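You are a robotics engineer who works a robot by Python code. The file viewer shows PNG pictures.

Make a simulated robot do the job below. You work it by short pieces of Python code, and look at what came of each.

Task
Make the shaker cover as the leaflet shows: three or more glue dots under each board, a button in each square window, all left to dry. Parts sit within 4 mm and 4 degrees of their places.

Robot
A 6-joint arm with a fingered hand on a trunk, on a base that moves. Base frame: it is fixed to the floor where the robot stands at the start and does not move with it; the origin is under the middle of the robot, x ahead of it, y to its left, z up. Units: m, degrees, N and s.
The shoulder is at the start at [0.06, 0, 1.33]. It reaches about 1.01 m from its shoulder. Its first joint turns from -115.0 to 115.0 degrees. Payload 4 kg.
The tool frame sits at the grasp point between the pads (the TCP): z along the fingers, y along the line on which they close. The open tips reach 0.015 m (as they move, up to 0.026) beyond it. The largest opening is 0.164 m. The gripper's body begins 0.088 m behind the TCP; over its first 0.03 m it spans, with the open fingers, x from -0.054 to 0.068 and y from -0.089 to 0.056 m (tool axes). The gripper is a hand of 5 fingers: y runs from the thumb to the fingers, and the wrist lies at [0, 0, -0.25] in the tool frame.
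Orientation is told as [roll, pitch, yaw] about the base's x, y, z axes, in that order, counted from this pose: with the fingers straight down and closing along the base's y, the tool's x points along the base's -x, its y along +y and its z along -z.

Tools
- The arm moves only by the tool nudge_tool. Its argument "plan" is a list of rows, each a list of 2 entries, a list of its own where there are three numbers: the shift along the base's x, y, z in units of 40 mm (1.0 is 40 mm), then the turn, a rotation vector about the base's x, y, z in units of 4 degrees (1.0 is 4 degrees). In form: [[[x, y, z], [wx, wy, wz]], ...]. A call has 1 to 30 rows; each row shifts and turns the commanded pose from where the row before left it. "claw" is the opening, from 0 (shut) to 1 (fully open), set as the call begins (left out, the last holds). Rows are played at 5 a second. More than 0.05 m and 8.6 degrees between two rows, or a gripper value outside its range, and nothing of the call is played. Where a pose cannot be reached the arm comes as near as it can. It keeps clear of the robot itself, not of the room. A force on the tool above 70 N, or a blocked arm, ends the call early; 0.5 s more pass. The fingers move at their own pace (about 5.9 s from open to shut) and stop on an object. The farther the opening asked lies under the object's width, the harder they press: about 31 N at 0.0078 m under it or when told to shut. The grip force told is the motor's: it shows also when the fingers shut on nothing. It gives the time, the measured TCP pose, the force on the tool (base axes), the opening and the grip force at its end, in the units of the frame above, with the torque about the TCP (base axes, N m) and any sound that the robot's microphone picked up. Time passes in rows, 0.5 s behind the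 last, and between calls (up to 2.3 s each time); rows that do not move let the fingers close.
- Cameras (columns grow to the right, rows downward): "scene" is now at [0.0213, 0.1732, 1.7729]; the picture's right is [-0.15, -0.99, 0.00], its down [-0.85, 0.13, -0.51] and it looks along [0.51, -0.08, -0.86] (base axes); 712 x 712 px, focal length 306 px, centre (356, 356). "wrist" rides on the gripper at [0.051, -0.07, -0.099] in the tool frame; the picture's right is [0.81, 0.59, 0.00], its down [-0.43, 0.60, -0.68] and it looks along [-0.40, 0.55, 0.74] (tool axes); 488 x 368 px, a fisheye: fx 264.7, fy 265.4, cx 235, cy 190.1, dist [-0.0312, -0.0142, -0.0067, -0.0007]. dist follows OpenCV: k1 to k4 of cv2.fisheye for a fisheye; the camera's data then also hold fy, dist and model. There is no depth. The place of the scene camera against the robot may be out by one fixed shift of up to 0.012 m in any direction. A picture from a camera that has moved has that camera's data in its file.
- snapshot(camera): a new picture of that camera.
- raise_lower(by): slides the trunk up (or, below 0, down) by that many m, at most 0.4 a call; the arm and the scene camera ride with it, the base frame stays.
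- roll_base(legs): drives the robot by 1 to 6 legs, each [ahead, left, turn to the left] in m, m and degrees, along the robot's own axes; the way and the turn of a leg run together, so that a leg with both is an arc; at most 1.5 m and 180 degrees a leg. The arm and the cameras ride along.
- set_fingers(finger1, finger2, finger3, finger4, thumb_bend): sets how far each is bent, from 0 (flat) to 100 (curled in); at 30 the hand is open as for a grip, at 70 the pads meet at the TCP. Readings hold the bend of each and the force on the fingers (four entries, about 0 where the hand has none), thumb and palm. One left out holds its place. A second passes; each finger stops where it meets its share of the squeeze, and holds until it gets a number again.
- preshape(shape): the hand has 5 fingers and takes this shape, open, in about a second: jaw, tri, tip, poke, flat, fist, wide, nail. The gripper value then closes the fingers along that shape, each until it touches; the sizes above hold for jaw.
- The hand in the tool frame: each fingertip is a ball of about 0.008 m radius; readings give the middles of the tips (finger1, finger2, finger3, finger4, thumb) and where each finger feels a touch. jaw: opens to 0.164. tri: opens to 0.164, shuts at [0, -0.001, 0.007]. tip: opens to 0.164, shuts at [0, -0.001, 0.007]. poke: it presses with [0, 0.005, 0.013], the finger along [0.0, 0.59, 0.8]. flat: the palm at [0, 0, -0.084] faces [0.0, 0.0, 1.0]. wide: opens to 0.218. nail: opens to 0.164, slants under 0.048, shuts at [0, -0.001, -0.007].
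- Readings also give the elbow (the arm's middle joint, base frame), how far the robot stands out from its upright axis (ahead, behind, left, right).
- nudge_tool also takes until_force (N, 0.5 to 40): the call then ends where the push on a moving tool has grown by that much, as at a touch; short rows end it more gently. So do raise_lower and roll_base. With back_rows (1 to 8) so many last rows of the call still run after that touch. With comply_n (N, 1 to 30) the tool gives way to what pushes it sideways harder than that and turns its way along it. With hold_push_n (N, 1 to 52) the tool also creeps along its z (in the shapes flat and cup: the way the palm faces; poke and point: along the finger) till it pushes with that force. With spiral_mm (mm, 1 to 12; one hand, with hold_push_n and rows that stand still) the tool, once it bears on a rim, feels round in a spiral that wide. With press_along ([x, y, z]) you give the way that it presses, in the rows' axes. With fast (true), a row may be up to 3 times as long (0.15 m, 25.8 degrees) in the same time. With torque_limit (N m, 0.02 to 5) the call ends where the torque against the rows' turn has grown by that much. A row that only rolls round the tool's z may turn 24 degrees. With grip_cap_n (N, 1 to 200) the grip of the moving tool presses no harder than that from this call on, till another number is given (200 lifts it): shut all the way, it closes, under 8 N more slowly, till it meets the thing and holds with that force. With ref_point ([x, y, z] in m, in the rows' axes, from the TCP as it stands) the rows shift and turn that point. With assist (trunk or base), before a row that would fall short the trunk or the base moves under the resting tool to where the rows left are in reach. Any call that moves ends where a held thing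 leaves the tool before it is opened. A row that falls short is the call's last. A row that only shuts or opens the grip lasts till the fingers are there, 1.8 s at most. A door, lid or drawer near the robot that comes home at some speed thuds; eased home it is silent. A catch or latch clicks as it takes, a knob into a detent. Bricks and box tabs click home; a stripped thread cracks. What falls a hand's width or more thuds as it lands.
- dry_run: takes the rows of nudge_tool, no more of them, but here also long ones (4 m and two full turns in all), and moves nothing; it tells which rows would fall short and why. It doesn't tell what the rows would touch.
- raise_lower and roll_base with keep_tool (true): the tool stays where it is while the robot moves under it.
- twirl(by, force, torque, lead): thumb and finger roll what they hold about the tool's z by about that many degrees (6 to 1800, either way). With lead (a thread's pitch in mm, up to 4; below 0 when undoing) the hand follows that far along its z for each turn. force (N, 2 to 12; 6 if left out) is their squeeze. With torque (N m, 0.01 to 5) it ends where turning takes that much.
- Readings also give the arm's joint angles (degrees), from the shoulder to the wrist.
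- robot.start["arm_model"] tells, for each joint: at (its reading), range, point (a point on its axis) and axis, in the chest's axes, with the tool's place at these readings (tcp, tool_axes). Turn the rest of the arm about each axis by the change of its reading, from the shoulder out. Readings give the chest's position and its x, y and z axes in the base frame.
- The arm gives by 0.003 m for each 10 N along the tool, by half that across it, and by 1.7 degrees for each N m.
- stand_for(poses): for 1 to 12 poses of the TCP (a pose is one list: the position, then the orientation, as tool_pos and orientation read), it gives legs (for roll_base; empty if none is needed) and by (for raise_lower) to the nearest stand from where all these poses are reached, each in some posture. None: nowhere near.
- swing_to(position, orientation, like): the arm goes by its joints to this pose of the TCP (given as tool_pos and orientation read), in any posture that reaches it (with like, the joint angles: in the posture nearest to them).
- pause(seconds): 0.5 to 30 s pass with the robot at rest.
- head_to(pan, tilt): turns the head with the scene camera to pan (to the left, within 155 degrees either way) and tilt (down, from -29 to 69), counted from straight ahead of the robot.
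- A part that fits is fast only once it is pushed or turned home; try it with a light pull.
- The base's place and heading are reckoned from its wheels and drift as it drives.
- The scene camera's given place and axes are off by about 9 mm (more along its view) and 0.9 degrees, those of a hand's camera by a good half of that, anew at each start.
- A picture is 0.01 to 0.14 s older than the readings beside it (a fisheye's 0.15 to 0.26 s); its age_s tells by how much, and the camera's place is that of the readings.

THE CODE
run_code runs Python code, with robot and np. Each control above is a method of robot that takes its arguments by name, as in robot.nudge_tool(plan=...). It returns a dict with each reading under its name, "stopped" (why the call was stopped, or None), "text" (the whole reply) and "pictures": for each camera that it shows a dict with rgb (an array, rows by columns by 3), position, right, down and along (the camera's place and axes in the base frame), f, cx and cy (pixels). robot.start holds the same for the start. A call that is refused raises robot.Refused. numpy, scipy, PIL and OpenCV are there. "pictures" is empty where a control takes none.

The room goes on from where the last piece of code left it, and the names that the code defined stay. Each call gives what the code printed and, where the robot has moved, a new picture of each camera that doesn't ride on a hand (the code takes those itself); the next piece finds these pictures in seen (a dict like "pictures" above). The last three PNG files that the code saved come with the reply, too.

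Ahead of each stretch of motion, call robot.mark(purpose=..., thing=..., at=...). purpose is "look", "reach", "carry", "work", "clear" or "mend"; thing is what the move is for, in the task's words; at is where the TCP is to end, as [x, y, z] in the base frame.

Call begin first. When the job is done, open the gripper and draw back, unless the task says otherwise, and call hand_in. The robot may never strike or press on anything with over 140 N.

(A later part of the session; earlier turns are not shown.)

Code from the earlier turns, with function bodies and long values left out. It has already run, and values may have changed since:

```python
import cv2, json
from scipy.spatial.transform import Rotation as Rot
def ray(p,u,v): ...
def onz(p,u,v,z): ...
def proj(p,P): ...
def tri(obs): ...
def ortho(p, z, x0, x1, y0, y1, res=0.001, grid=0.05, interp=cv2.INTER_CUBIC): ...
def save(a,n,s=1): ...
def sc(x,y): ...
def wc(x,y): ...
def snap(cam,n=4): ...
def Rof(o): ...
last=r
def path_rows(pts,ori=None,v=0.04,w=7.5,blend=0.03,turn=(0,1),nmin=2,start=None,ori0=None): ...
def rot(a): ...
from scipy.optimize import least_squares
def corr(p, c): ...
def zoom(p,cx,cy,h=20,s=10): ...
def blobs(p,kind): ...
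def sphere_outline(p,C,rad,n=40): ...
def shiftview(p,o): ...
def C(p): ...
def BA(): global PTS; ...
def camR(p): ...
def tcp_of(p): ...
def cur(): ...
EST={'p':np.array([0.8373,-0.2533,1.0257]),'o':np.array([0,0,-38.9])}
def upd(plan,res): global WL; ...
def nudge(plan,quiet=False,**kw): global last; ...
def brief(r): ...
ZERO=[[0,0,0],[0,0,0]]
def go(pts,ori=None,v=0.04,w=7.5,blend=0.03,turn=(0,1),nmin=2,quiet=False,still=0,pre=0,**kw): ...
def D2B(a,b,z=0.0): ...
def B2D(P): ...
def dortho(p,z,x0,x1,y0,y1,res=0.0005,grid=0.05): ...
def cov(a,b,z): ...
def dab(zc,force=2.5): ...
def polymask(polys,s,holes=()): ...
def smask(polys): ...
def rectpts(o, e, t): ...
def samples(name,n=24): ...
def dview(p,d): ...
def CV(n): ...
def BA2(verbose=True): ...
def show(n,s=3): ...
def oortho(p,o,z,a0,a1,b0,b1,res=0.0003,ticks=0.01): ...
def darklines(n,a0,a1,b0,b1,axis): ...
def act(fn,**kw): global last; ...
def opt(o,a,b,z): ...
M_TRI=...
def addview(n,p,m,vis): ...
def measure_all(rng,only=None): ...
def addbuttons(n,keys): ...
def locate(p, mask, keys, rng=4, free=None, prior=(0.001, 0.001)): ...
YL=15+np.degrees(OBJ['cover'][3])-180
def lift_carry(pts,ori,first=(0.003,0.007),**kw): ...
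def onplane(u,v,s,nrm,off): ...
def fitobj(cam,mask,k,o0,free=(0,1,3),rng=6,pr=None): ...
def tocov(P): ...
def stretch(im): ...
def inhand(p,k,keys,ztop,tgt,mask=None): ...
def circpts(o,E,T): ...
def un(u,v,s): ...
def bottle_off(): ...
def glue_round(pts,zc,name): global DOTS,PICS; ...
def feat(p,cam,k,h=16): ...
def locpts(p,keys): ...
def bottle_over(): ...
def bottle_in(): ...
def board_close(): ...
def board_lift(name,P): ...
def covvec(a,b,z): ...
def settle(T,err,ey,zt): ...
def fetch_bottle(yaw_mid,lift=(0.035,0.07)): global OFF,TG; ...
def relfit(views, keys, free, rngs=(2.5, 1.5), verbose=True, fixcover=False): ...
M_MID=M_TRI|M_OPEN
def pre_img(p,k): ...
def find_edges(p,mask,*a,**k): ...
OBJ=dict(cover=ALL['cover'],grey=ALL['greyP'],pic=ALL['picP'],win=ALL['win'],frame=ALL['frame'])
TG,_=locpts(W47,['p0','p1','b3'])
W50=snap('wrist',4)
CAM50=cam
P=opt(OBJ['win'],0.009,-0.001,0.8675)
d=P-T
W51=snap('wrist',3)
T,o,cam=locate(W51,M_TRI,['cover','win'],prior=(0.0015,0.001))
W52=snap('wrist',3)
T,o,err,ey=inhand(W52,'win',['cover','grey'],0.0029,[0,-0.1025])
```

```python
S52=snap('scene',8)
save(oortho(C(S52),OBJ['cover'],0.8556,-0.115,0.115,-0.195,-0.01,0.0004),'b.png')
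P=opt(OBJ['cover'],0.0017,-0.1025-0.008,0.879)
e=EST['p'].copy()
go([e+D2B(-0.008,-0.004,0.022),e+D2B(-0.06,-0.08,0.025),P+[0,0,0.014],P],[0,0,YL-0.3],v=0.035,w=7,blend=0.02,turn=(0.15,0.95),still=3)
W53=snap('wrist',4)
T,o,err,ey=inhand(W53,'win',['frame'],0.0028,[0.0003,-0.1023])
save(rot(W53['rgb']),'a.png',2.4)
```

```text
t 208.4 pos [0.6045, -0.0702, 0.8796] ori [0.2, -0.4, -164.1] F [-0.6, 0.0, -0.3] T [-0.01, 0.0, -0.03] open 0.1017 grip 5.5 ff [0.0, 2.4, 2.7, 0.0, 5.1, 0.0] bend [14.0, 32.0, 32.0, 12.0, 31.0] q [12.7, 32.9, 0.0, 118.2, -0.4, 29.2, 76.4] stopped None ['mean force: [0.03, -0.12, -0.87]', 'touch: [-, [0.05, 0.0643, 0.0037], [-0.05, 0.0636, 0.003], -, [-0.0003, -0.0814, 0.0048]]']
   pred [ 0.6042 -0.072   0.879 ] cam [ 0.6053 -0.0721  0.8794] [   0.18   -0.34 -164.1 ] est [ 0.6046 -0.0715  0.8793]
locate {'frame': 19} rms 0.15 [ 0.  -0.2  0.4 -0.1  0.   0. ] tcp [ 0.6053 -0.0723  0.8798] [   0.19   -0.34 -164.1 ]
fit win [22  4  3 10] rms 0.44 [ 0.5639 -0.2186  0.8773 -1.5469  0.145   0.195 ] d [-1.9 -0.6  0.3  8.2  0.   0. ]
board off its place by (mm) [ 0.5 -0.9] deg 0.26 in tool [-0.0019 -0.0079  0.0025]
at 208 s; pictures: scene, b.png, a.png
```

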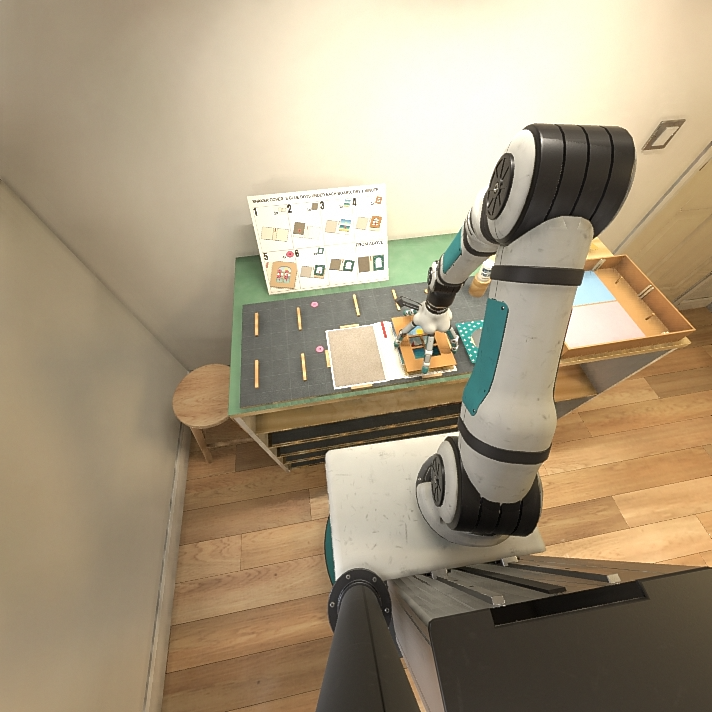

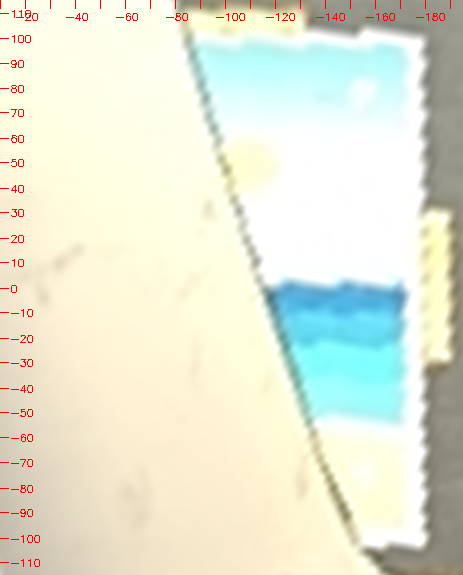

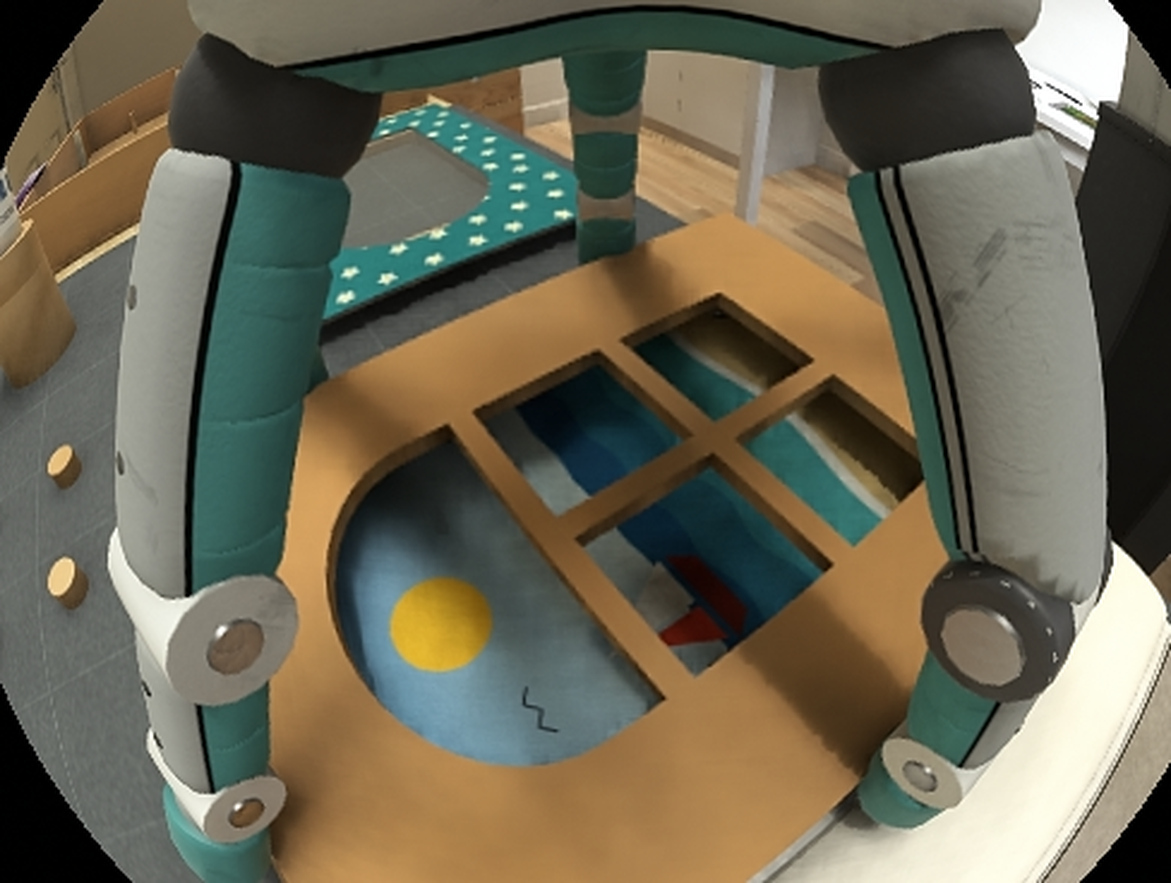

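```python
def sunpos(cam):
    im=oortho(cam,OBJ['cover'],0.8554,0.03,0.07,-0.13,-0.09,0.0002,0).astype(int)
    m=(im[...,0]-im[...,2]>40); yy,xx=np.nonzero(m)
    return np.array([0.07-yy.mean()*0.0002,-0.09-xx.mean()*0.0002]),int(m.sum())
print(sunpos(CV('W46')),sunpos(CV('W48')),sunpos(CV('W45')))
SUN=(sunpos(CV('W46'))[0]+sunpos(CV('W48'))[0]+sunpos(CV('W45'))[0])/3
_,_,cam=locate(W53,M_TRI,['frame']); print(sunpos(cam)[0]-SUN,sunpos(cam)[1])
settle(T,err*0.7,ey,0.872)
W54=snap('wrist',3)
T,o,err,ey=inhand(W54,'win',['frame'],0.0028,[0.0003,-0.1023])
_,_,cam=locate(W54,M_TRI,['frame']); print(sunpos(cam)[0]-SUN,sunpos(cam)[1])
```

```text
(array([ 0.0488, -0.1103]), 11009) (array([ 0.049 , -0.1104]), 11048) (array([ 0.0487, -0.1103]), 10914)
locate {'frame': 19} rms 0.15 [ 0.  -0.2  0.4 -0.1  0.   0. ] tcp [ 0.6053 -0.0723  0.8798] [   0.19   -0.34 -164.1 ]
[0.0014 0.0004] 11517
t 210.2 pos [0.603, -0.0688, 0.8713] ori [-0.4, 0.0, -164.4] F [0.9, 0.3, 2.0] T [0.06, 0.06, -0.05] open 0.1018 grip 6.2 ff [0.1, 2.3, 2.7, 0.0, 6.1, 0.0] bend [14.0, 32.0, 32.0, 10.0, 32.0] q [13.0, 33.8, 0.0, 118.4, 0.6, 28.0, 75.6] stopped stopped in row 7: the force on the tool changed by as much as was asked; the commanded pose now lies on the row's line, as far along as the tool got ['touch: [-, [0.0496, 0.0646, 0.0038], [-0.0502, 0.064, 0.0033], -, [0.0001, -0.0825, 0.0045]]', "stopped in row 7: the force on the tool changed by as much as was asked; the commanded pose now lies on the row's line, as far along as the tool got"]
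   pred [ 0.6048 -0.0718  0.87  ] cam [ 0.6042 -0.0714  0.871 ] [  -0.35   -0.13 -164.46] est [ 0.6036 -0.0701  0.8711]
locate {'frame': 16} rms 0.47 [-0.1 -0.   0.1 -0.   0.  -0. ] tcp [ 0.6041 -0.0714  0.8711] [  -0.35   -0.13 -164.46]
fit win [22  5  2  9] rms 0.32 [ 0.5637 -0.217   0.8682 -1.5577  0.145   0.195 ] d [-1.2 -0.2 -0.1  3.7  0.   0. ]
board off its place by (mm) [0.3 0.7] deg -0.36 in tool [-0.0012 -0.0083  0.0029]
locate {'frame': 16} rms 0.47 [-0.1 -0.   0.1 -0.   0.  -0. ] tcp [ 0.6041 -0.0714  0.8711] [  -0.35   -0.13 -164.46]
[ 0.0039 -0.0008] 13564
at 210 s; pictures: scene
```

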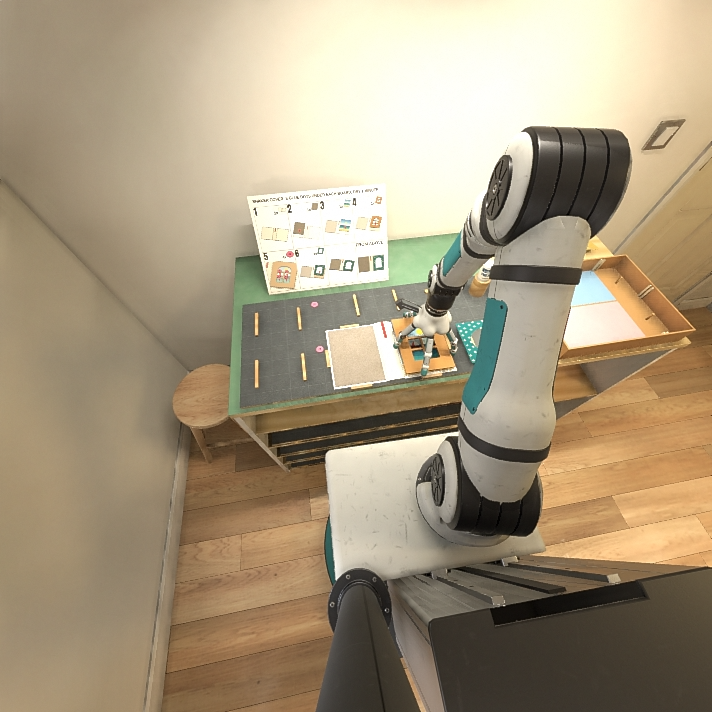

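```python
def sunpos(cam):
    im=oortho(cam,OBJ['cover'],0.8554,0.03,0.07,-0.13,-0.09,0.0002,0).astype(int)
    n,lab=cv2.connectedComponents((im[...,0]-im[...,2]>40).astype(np.uint8)); m=lab==lab[100,100]; yy,xx=np.nonzero(m)
    return np.array([0.07-yy.mean()*0.0002,-0.09-xx.mean()*0.0002]),int(m.sum())
ds,ar=sunpos(cam); ds=ds-SUN; print(ds,ar,'err',err-ds)
EST['p']=T
if np.linalg.norm(err-ds)<0.0016:
    robot.mark(purpose='clear',thing='window board',at=[T[0],T[1],0.93])
    act(robot.preshape,shape='tri')
    T_WIN=last['clock']
    W55=snap('wrist',3)
    T,o,err,ey=inhand(W55,'win',['frame'],T[2]-0.8605,[0,-0.1025])
    save(rot(W55['rgb']),'a.png',2.4)
```

```text
[-0.     -0.0002] 10863 err [0.0003 0.001 ]
t 211.2 pos [0.6029, -0.0688, 0.8714] ori [-0.3, 0.0, -164.4] F [0.1, -0.8, 0.4] T [0.03, 0.0, -0.02] open 0.1614 grip 0.1 ff [0.1, 0.0, 0.0, 0.0, 0.5, 0.1] bend [16.0, 30.0, 30.0, 9.0, 30.0] q [12.9, 33.8, 0.0, 118.4, 0.4, 27.9, 75.7] stopped None ['touch: [-, -, -, -, [-0.0001, -0.0931, 0.0133]]']
  tips [[0.1015, -0.033, 0.0004], [0.0515, 0.0722, 0.006], [-0.0518, 0.0725, 0.0071], [-0.1089, -0.0362, -0.0083], [0.0006, -0.0902, 0.0055]]
locate {'frame': 14} rms 0.10 [-0. -0.  0. -0.  0.  0.] tcp [ 0.6041 -0.0714  0.8711] [  -0.26   -0.14 -164.39]
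fit win [23  6  4 16] rms 0.61 [ 0.5642 -0.217   0.8603 -1.5601  0.145   0.195 ] d [-0.7 -0.3 -0.3 -0.   0.   0. ]
board off its place by (mm) [1.1 0.9] deg -0.50 in tool [-0.0007 -0.0082  0.0109]
at 211 s; pictures: scene, a.png
```

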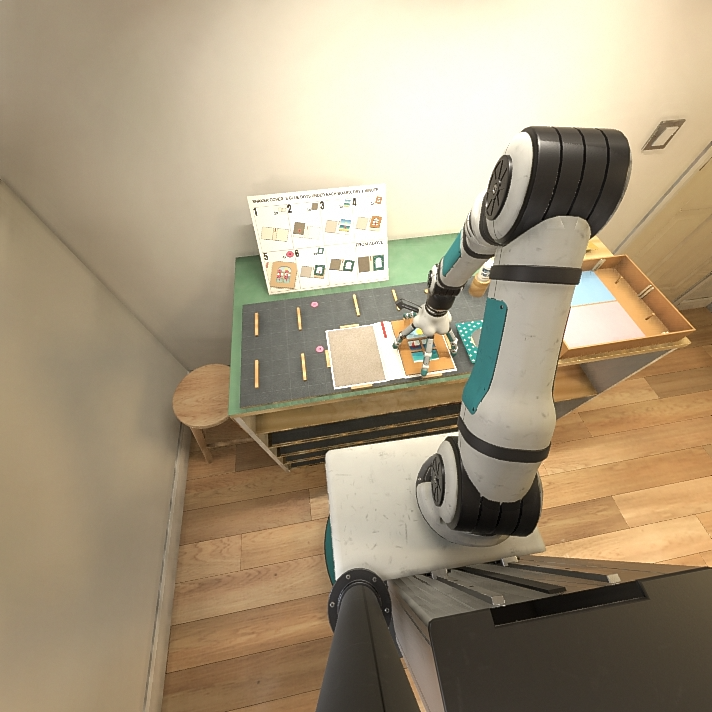

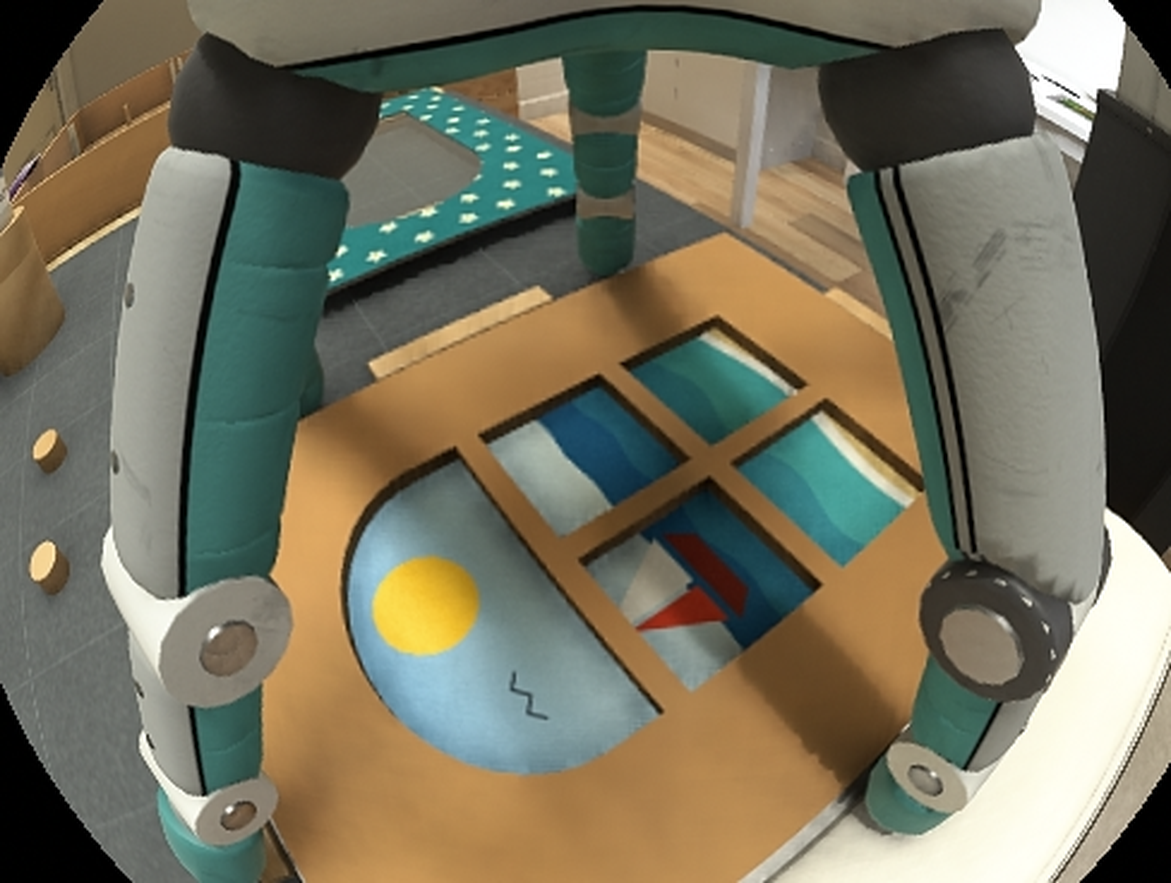

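```python
OBJ['win']=np.array([0.5642,-0.217,0.8604,-1.5595,0.145,0.195])
e=EST['p'].copy()
go([e+[0,0,0.035],e+D2B(0.005,0.04,0.06)],[0,0,-158],turn=(0.3,1),blend=0.02,quiet=True)
robot.mark(purpose='reach',thing='button',at=[*PTS['b2'][:2],0.856])
act(robot.preshape,shape='nail')
W56=snap('wrist',4)
go([[*PTS['b2'][:2],0.905]],[0,0,-130],v=0.018,claw=0.21,grip_cap_n=8,still=3)
print(last['fingertips'])
W57=snap('wrist',4);S57=snap('scene',4)
save(rot(W56['rgb']),'a.png',2);save(rot(W57['rgb']),'b.png',2.4)
```

```text
t 213.2 pos [0.5965, -0.0298, 0.9322] ori [0.0, 0.0, -158.0] F [-0.4, -0.8, 0.2] T [0.02, 0.01, 0.0] open 0.1623 grip 0.0 ff [0.0, 0.0, 0.1, 0.1, 0.0, 0.0] bend [0.0, 30.0, 30.0, 0.0, 30.0] q [7.7, 25.2, 0.0, 120.3, 0.1, 34.5, 75.0] stopped None []
  tips [[0.1117, -0.0363, -0.0096], [0.0529, 0.0732, 0.0057], [-0.0524, 0.0729, 0.0061], [-0.112, -0.0357, -0.0113], [0.0006, -0.0902, 0.0055]]
t 217.4 pos [0.5486, 0.2412, 0.9062] ori [0.4, 0.1, -129.9] F [0.4, -0.8, -0.4] T [0.0, 0.02, -0.01] open 0.0351 grip 0.1 ff [0.1, 0.0, 0.0, 0.2, 0.1, 0.0] bend [0.0, 67.0, 67.0, 0.0, 55.0] q [-24.6, 35.3, 0.0, 107.6, -0.3, 36.9, 79.5] stopped None ['mean force: [0.05, -0.06, -0.68]']
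   pred [0.5499 0.2398 0.905 ] cam [0.5498 0.238  0.9064] [   0.33    0.   -129.96] est [0.5495 0.2397 0.9058]
[[0.1131, -0.0378, -0.0112], [0.0148, 0.0199, -0.0081], [-0.0152, 0.0209, -0.0083], [-0.1128, -0.0368, -0.0105], [-0.0001, -0.0254, -0.0072]]
at 217 s; pictures: scene, a.png, b.png
```

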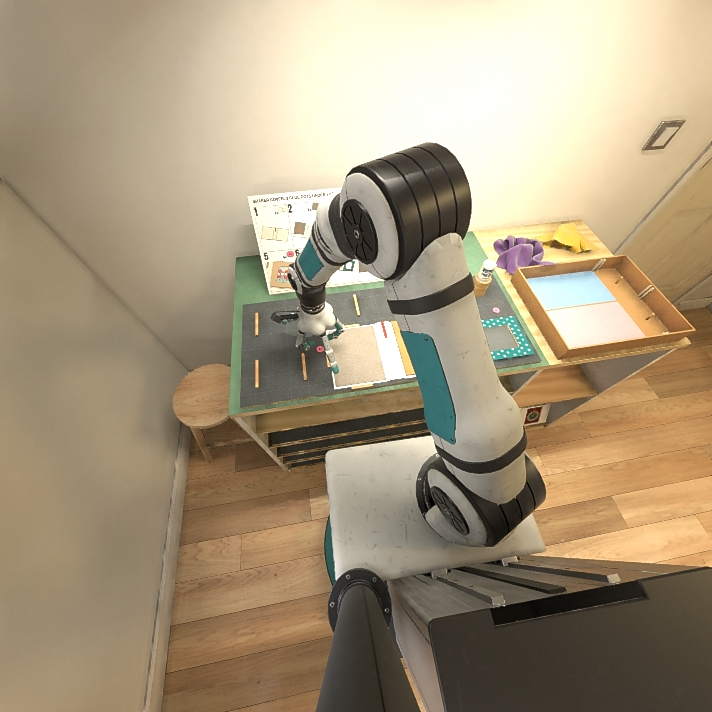

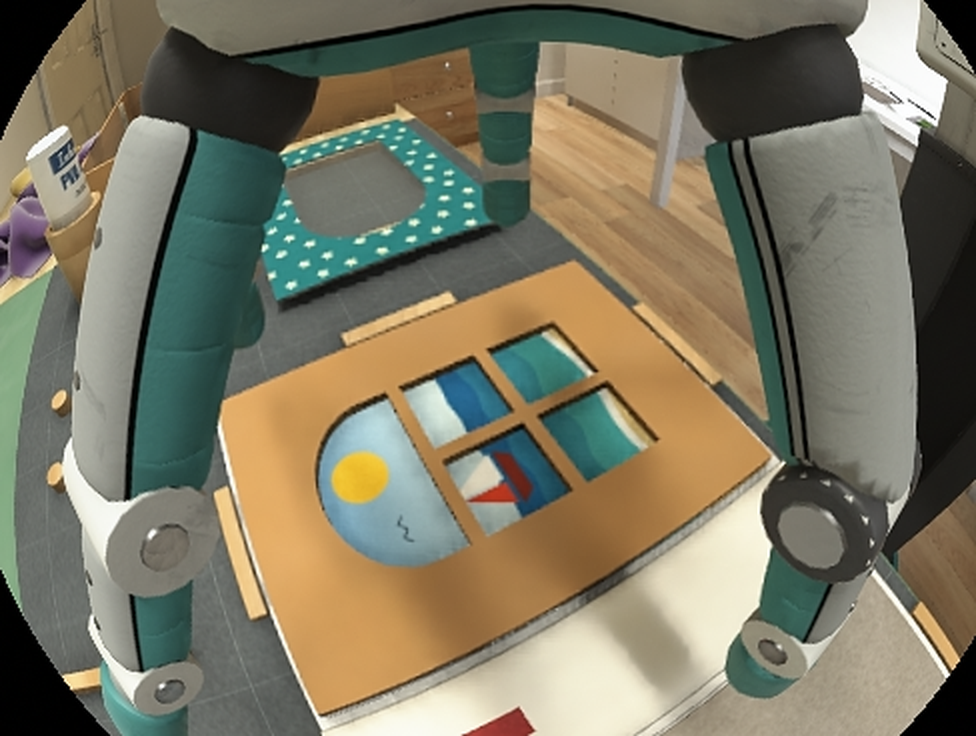

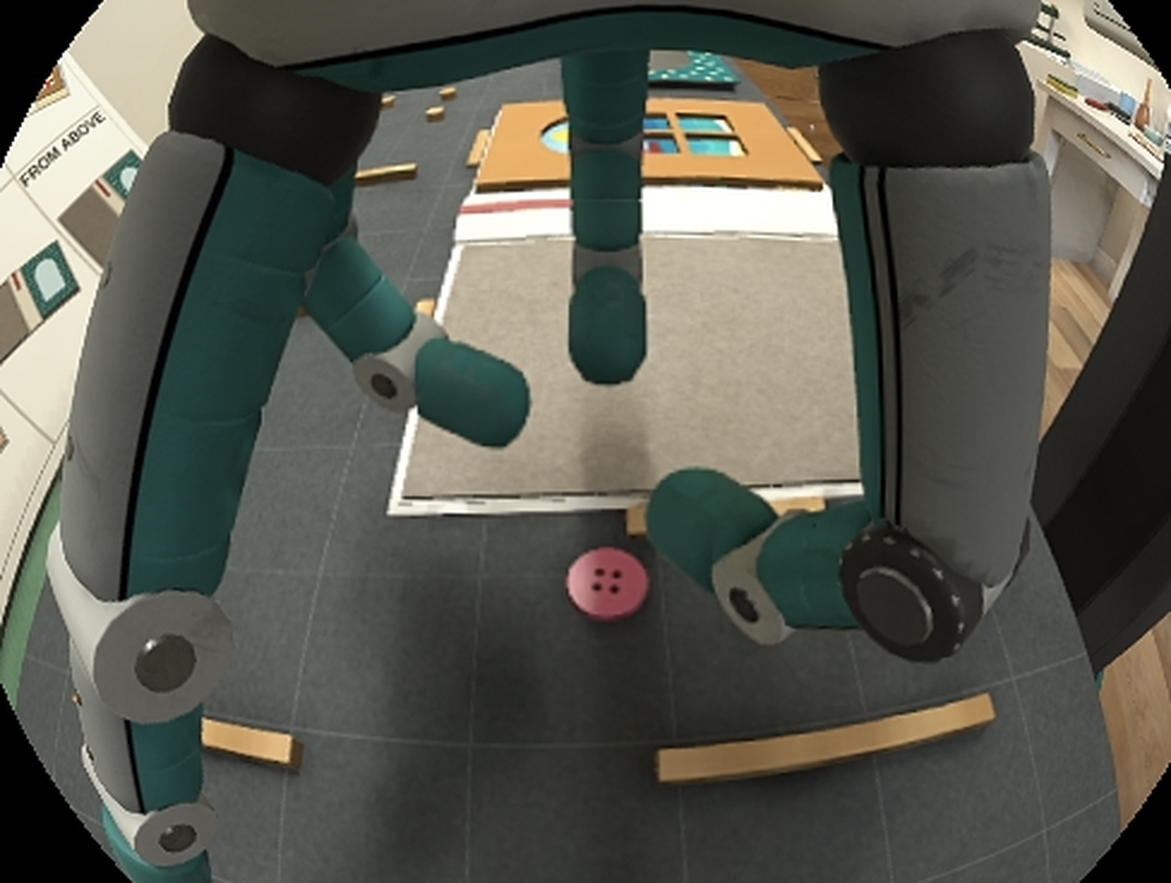

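```python
M_NAIL=polymask([[(185,0),(1045,0),(1058,160),(1035,520),(990,630),(930,668),(860,635),(770,650),(715,600),(660,565),(640,505),(690,460),(780,505),(858,495),(825,170),(815,80),(652,60),(652,360),(610,392),(565,365),(558,58),(385,100),(360,230),(420,310),(520,355),(537,410),(505,453),(400,415),(310,325),(268,410),(228,590),(238,660),(210,720),(222,830),(212,883),(105,883),(42,560),(65,400),(150,140),(165,100)]],2.4)
def button(cam,P0,z=0.8555,mask=None,r0=0.0112):
    o=np.array([P0[0],P0[1],z,r0])
    a=cam['rgb'].astype(np.float32); q=dict(cam)
    pk=np.clip((a[...,0]-a[...,1])*2+ (a[...,0]-90)*0.7,0,255); q['rgb']=np.dstack([pk]*3)
    for rg in(7,3):
        e=find_edges(q,mask,lambda E,T:circpts(o,E,T),np.zeros(48),np.linspace(-1,1,48,endpoint=False),rng=rg,inner=0.99,thr=15)
        pts=onz(cam,e[:,2],e[:,3],z)[:,:2]
        o[[0,1,3]]=least_squares(lambda x:(np.linalg.norm(pts-x[:2],axis=1)-x[2])/0.0004,o[[0,1,3]],loss='soft_l1',x_scale=0.001).x
    print('button',o,'desk',B2D(o[:3]),len(e)); return o[:3]
T,o,cam=locate(W57,M_NAIL,['cover','grey'],rng=2.5)
B2=button(cam,PTS['b2'],mask=M_NAIL)
save(dortho(C(S57),0.8595,0.42,0.87,-0.1,0.33,0.0005),'a.png')
save(dortho(cam,0.8545,0.50,0.70,0.0,0.2,0.00025,0.01),'b.png')
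ob,dv=relfit([(W56,M_MID),(W57,M_NAIL)],['cover','win','grey','frame'],['win'])
```

```text
locate {'cover': 56, 'grey': 44} rms 0.64 [ 0.  -0.2 -0.7  0.6  0.1 -0.1] tcp [0.5498 0.2379 0.9057] [   0.3     0.03 -129.97]
button [0.55   0.2404 0.8555 0.0107] desk [0.5935 0.0898 0.8555] 44
rms 0.41 [array([-1.1,  0.2, -0.2]), array([-0. , -0.2, -0.6])]
cover 70 [ 0.5612 -0.1155  0.8543  0.0195] in cover (mm) [0. 0. 0.] deg 0.00
win 235 [ 0.5645 -0.2165  0.8608 -1.5556] in cover (mm) [   1.3 -101.1    6.6] deg -90.24
grey 75 [ 0.5594 -0.013   0.8559 -1.5568] in cover (mm) [  0.2 102.4   1.7] deg -90.32
frame 36 [ 0.5496 -0.44    0.862   0.0202] in cover (mm) [ -17.8 -324.2    7.8] deg 0.04
at 217 s; pictures: a.png, b.png
```

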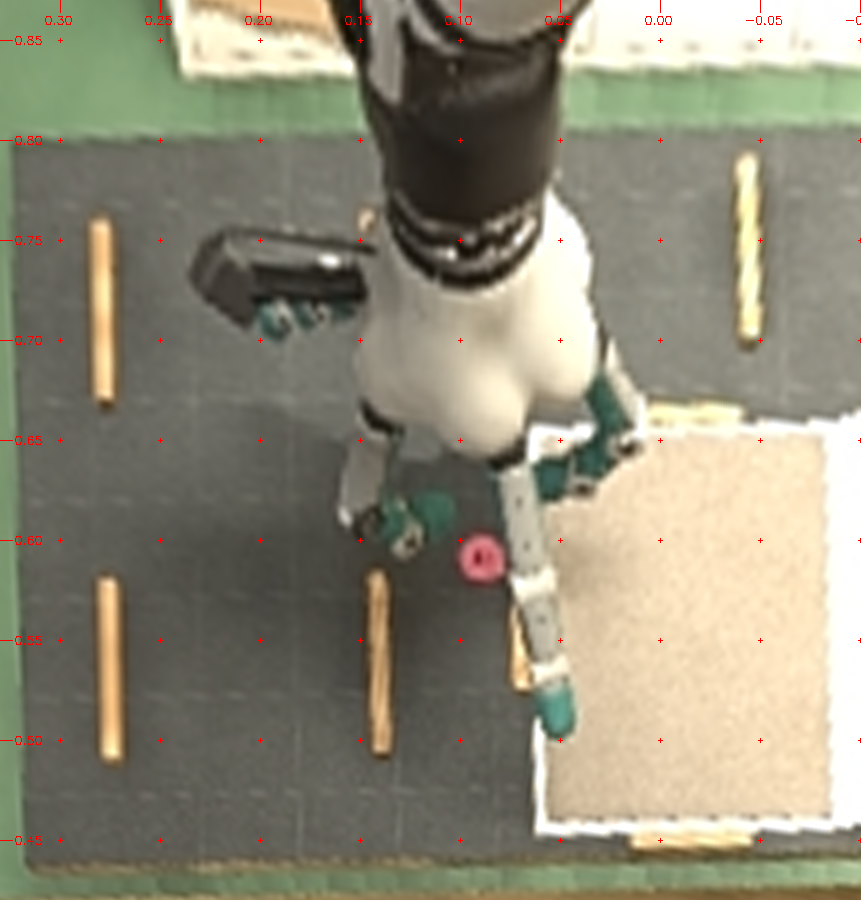

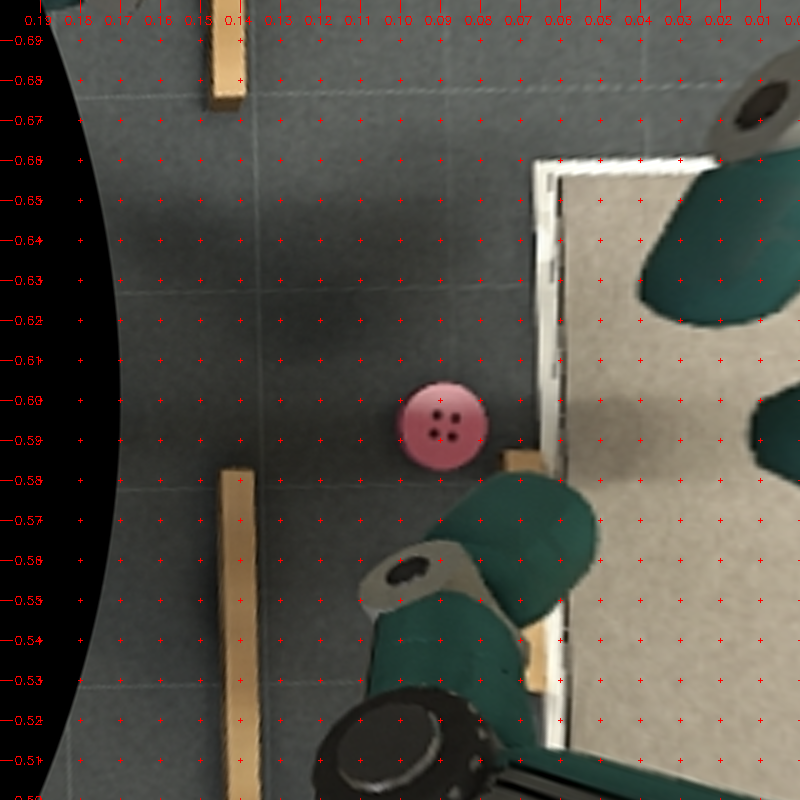

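```python
OBJ['win']=ob['win']
def tilted(yaw,rv_desk):
    R=Rot.from_rotvec(D2B(rv_desk[0],rv_desk[1],0),degrees=True)*Rot.from_euler('z',yaw,degrees=True)
    return R.as_euler('xyz',degrees=True)
EST['p']=T
B2=D2B(0.5935,0.0897,0.8555)
go([[B2[0],B2[1],0.88],[B2[0],B2[1],0.864]],tilted(-75,[-0.9,0]),v=0.012,turn=(0,0.7),still=3,claw=0.2)
W58=snap('wrist',3)
T,o,cam=locate(W58,M_NAIL,['cover','grey'],rng=2.5)
Bm=button(cam,B2,mask=M_NAIL); print(B2D(Bm-T))
save(rot(W58['rgb']),'a.png',2.4)
```

```text
t 220.3 pos [0.5495, 0.2416, 0.8634] ori [0.2, -0.7, -74.9] F [0.3, -1.0, 0.1] T [0.01, 0.01, -0.01] open 0.0332 grip 0.0 ff [0.0, 0.0, 0.1, 0.0, 0.0, 0.0] bend [0.0, 68.0, 68.0, 0.0, 56.0] q [-25.1, 40.9, 0.0, 106.0, -1.4, 33.3, 25.8] stopped None ['mean force: [0.2, -0.21, -0.22]']
   pred [0.5501 0.2403 0.864 ] cam [0.5491 0.2416 0.8625] [  0.12  -0.89 -74.88] est [0.5498 0.2407 0.8636]
locate {'cover': 18, 'grey': 42} rms 0.50 [ 0.9 -1.3  0.2  0.   0.   0.3] tcp [0.55   0.2404 0.8627] [  0.12  -0.89 -74.87]
button [0.5501 0.2403 0.8555 0.0112] desk [0.5935 0.0897 0.8555] 0
[-0.     -0.0001 -0.0072]
at 220 s; pictures: scene, a.png
```

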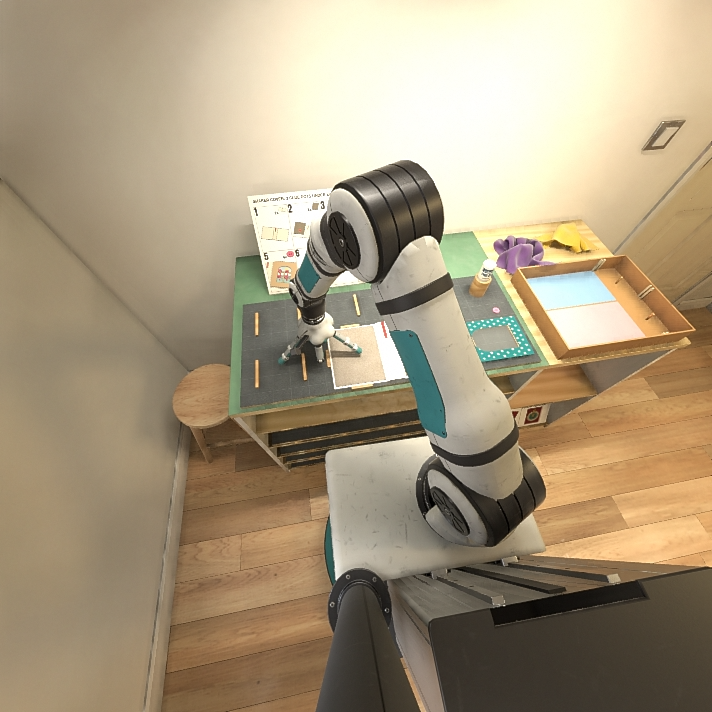

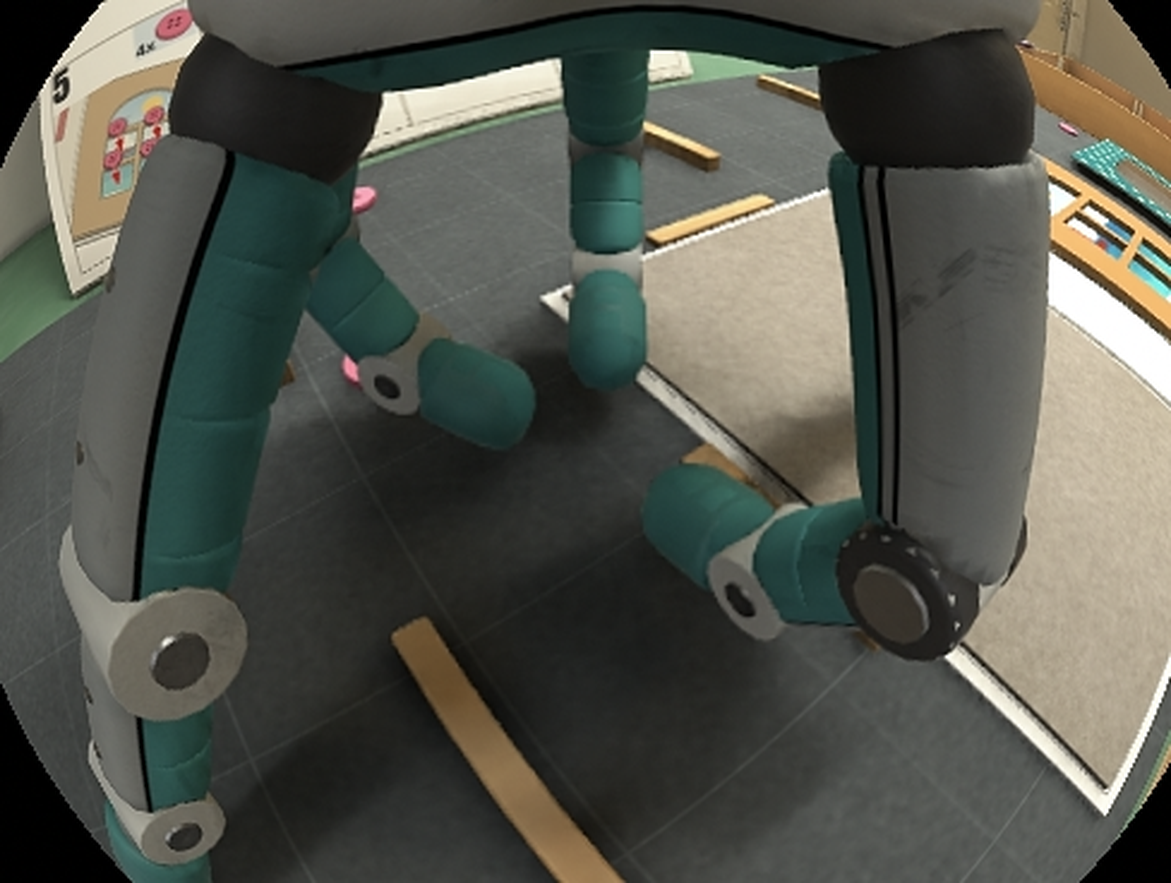

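```python
W58=snap('wrist',4);S58=snap('scene',4)
T,o,cam=locate(W58,M_NAIL,['cover','grey'],rng=2.5)
save(dortho(cam,0.8555,0.55,0.80,0.03,0.2,0.00025,0.01),'a.png')
u,v=proj(C(S58),T); save(zoom(S58,u,v-10,50,10),'b.png')
print(blobs(W58,'pink'))
```

```text
locate {'cover': 18, 'grey': 42} rms 0.52 [ 0.7 -1.2  0.3 -0.1  0.   0.2] tcp [0.5498 0.2404 0.8629] [  0.12  -0.89 -74.87]
[([341.29, 213.69], 42), ([336.0, 285.36], 64), ([440.1, 301.1], 20), ([425.92, 306.33], 12), ([42.62, 314.12], 8), ([438.47, 314.63], 19), ([423.24, 319.0], 17), ([414.5, 357.59], 105)]
at 220 s; pictures: a.png, b.png
```

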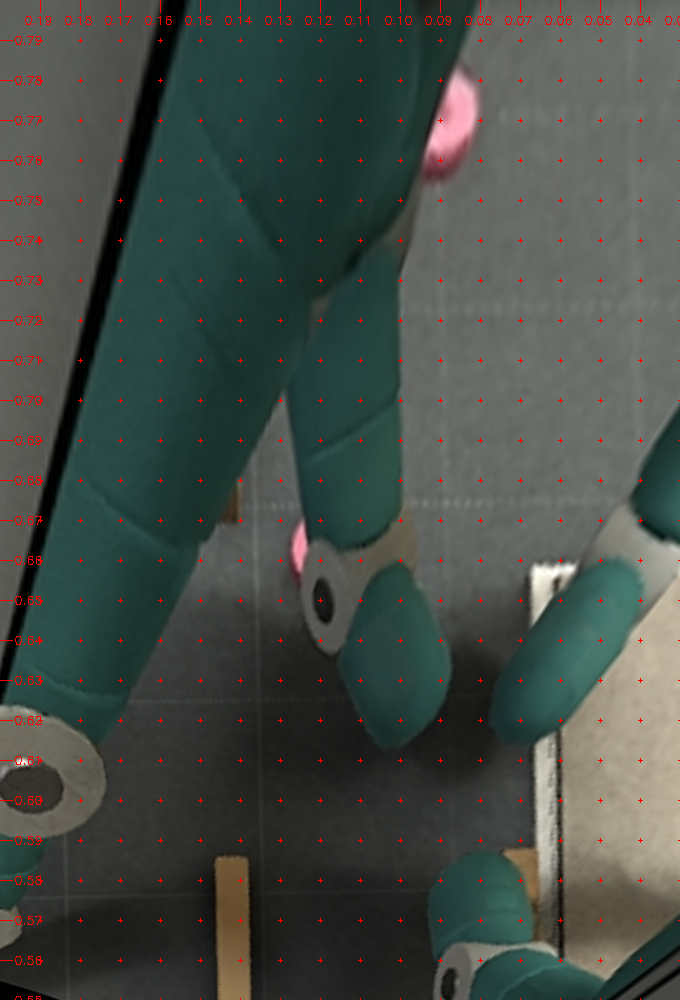

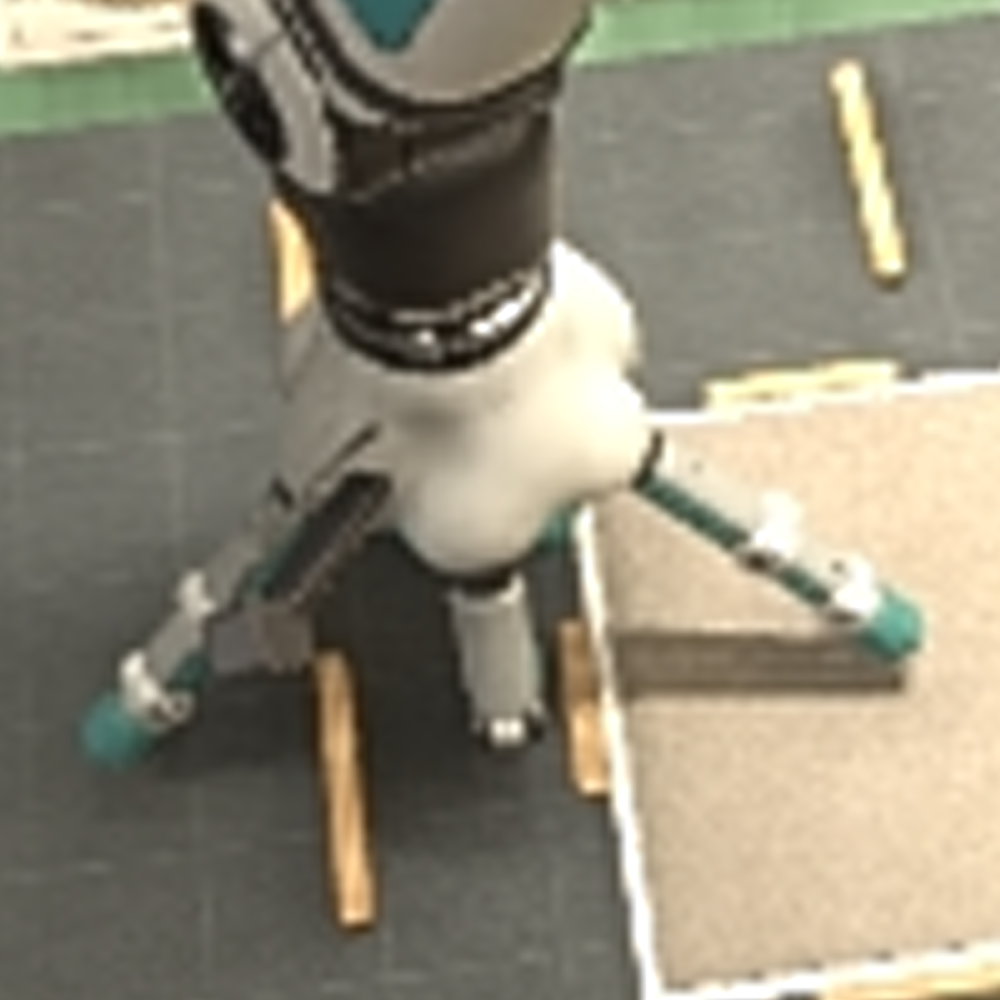

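```python
EST['p']=T
B2=D2B(0.662,0.116,0.8555)
robot.mark(purpose='mend',thing='button',at=[B2[0],B2[1],0.854])
go([T+[0,0,0.018],[B2[0],B2[1],0.882],[B2[0],B2[1],0.868]],tilted(-95,[-0.85,0.3]),v=0.02,blend=0.012,turn=(0.1,0.9),still=3)
W59=snap('wrist',3)
T,o,cam=locate(W59,M_NAIL,['cover','grey'],rng=2.5)
Bm=button(cam,B2,mask=M_NAIL); print(B2D(Bm-T))
save(rot(W59['rgb']),'a.png',2.4)
```

```text
t 222.4 pos [0.6085, 0.2855, 0.8679] ori [-0.1, -0.9, -95.1] F [-0.5, -0.3, -0.1] T [0.03, -0.02, 0.01] open 0.0332 grip 0.1 ff [0.0, 0.0, 0.0, 0.0, 0.0, 0.0] bend [0.0, 68.0, 68.0, 0.0, 56.0] q [-24.6, 48.5, 0.0, 89.6, -0.8, 42.5, 44.9] stopped None ['mean force: [0.39, 0.06, -0.22]']
   pred [0.6094 0.2834 0.868 ] cam [0.6083 0.2842 0.8681] [ -0.03  -0.91 -94.98] est [0.6091 0.2839 0.868 ]
locate {'cover': 34, 'grey': 35} rms 0.63 [ 0.8 -1.1 -0.5  0.6 -0.4 -0.1] tcp [0.6092 0.2831 0.8676] [ -0.01  -0.87 -94.99]
button [0.6098 0.2836 0.8555 0.0105] desk [0.6624 0.1161 0.8555] 39
[ 0.0006  0.0003 -0.0121]
at 222 s; pictures: scene, a.png
```

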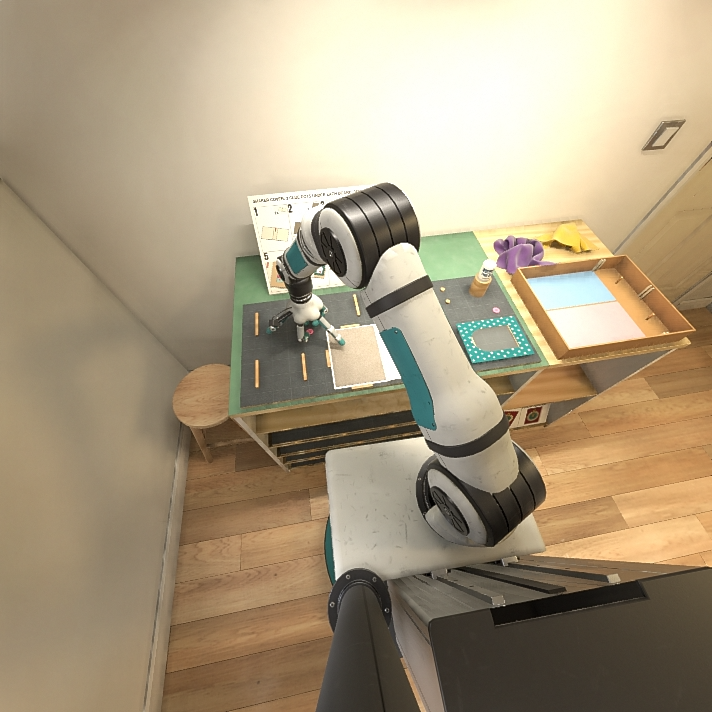

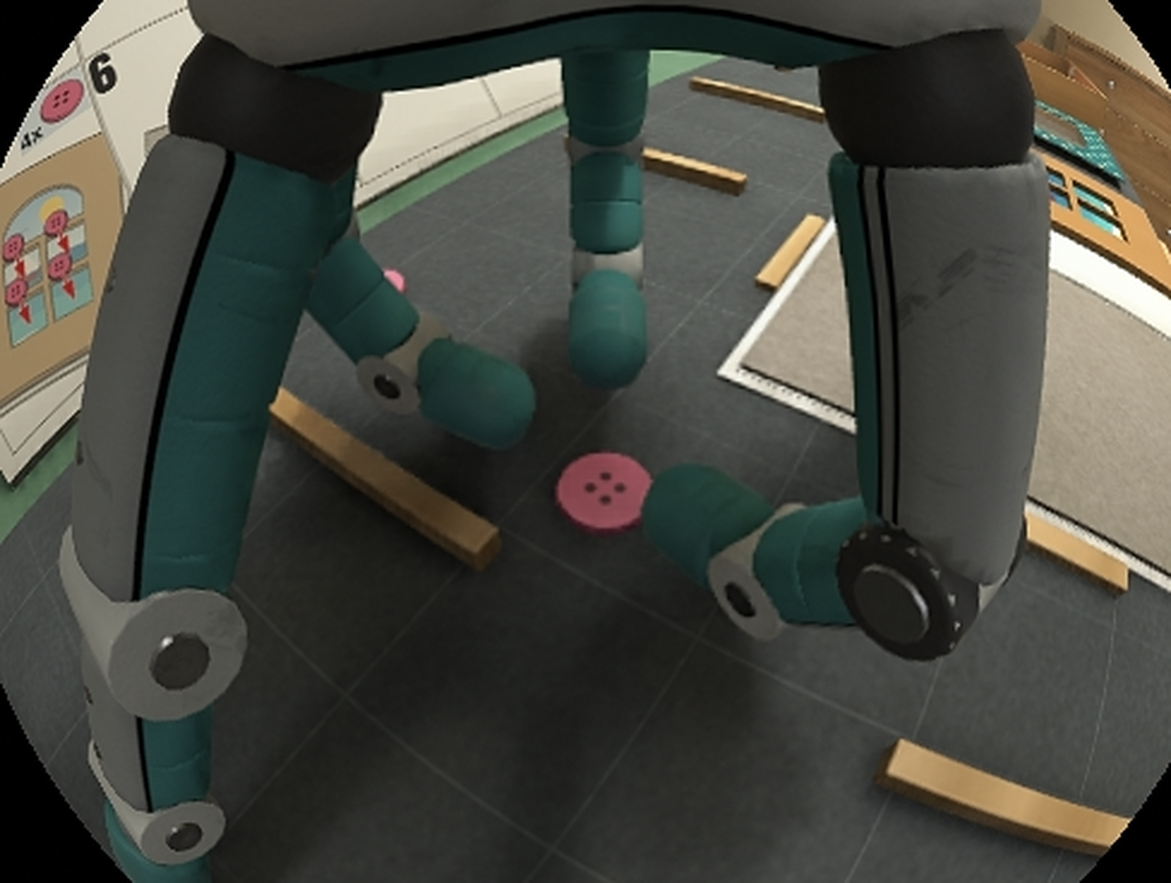

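```python
EST['p']=T
def touch_down(Bm,force=3):
    d=Bm-EST['p']; dz=0.858-EST['p'][2]; n=max(1,int(np.ceil(-dz/0.004)))
    nudge([[[d[0]*0.8/n/0.04,d[1]*0.8/n/0.04,dz/n/0.04],[0,0,0]]]*n+[[[0,0,-0.0012/0.04],[0,0,0]]]*9,until_force=force)
touch_down(Bm)
print(last['fingertips'])
W60=snap('wrist',3)
save(rot(W60['rgb'])[80:300,130:380],'a.png',4)
```

```text
t 225.2 pos [0.6091, 0.2856, 0.8517] ori [0.0, -0.9, -95.0] F [0.1, 1.2, 1.9] T [0.02, -0.04, 0.02] open 0.033 grip 0.1 ff [0.0, 1.2, 0.0, 0.0, 0.2, 0.0] bend [0.0, 68.0, 68.0, 0.0, 56.0] q [-24.6, 50.4, 0.0, 89.0, -0.8, 41.2, 44.9] stopped stopped in row 11: the force on the tool changed by as much as was asked; the commanded pose now lies on the row's line, as far along as the tool got ['touch: [-, [0.014, 0.0191, 0.0004], -, -, -]', "stopped in row 11: the force on the tool changed by as much as was asked; the commanded pose now lies on the row's line, as far along as the tool got"]
   pred [0.6097 0.2835 0.8472] cam [0.6086 0.284  0.8531] [  0.06  -0.85 -95.11] est [0.6088 0.2848 0.8524]
[[0.1131, -0.0378, -0.0112], [0.0143, 0.0188, -0.0077], [-0.0139, 0.0191, -0.0076], [-0.1138, -0.036, -0.0111], [0.0003, -0.0238, -0.0077]]
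at 225 s; pictures: scene, a.png
```

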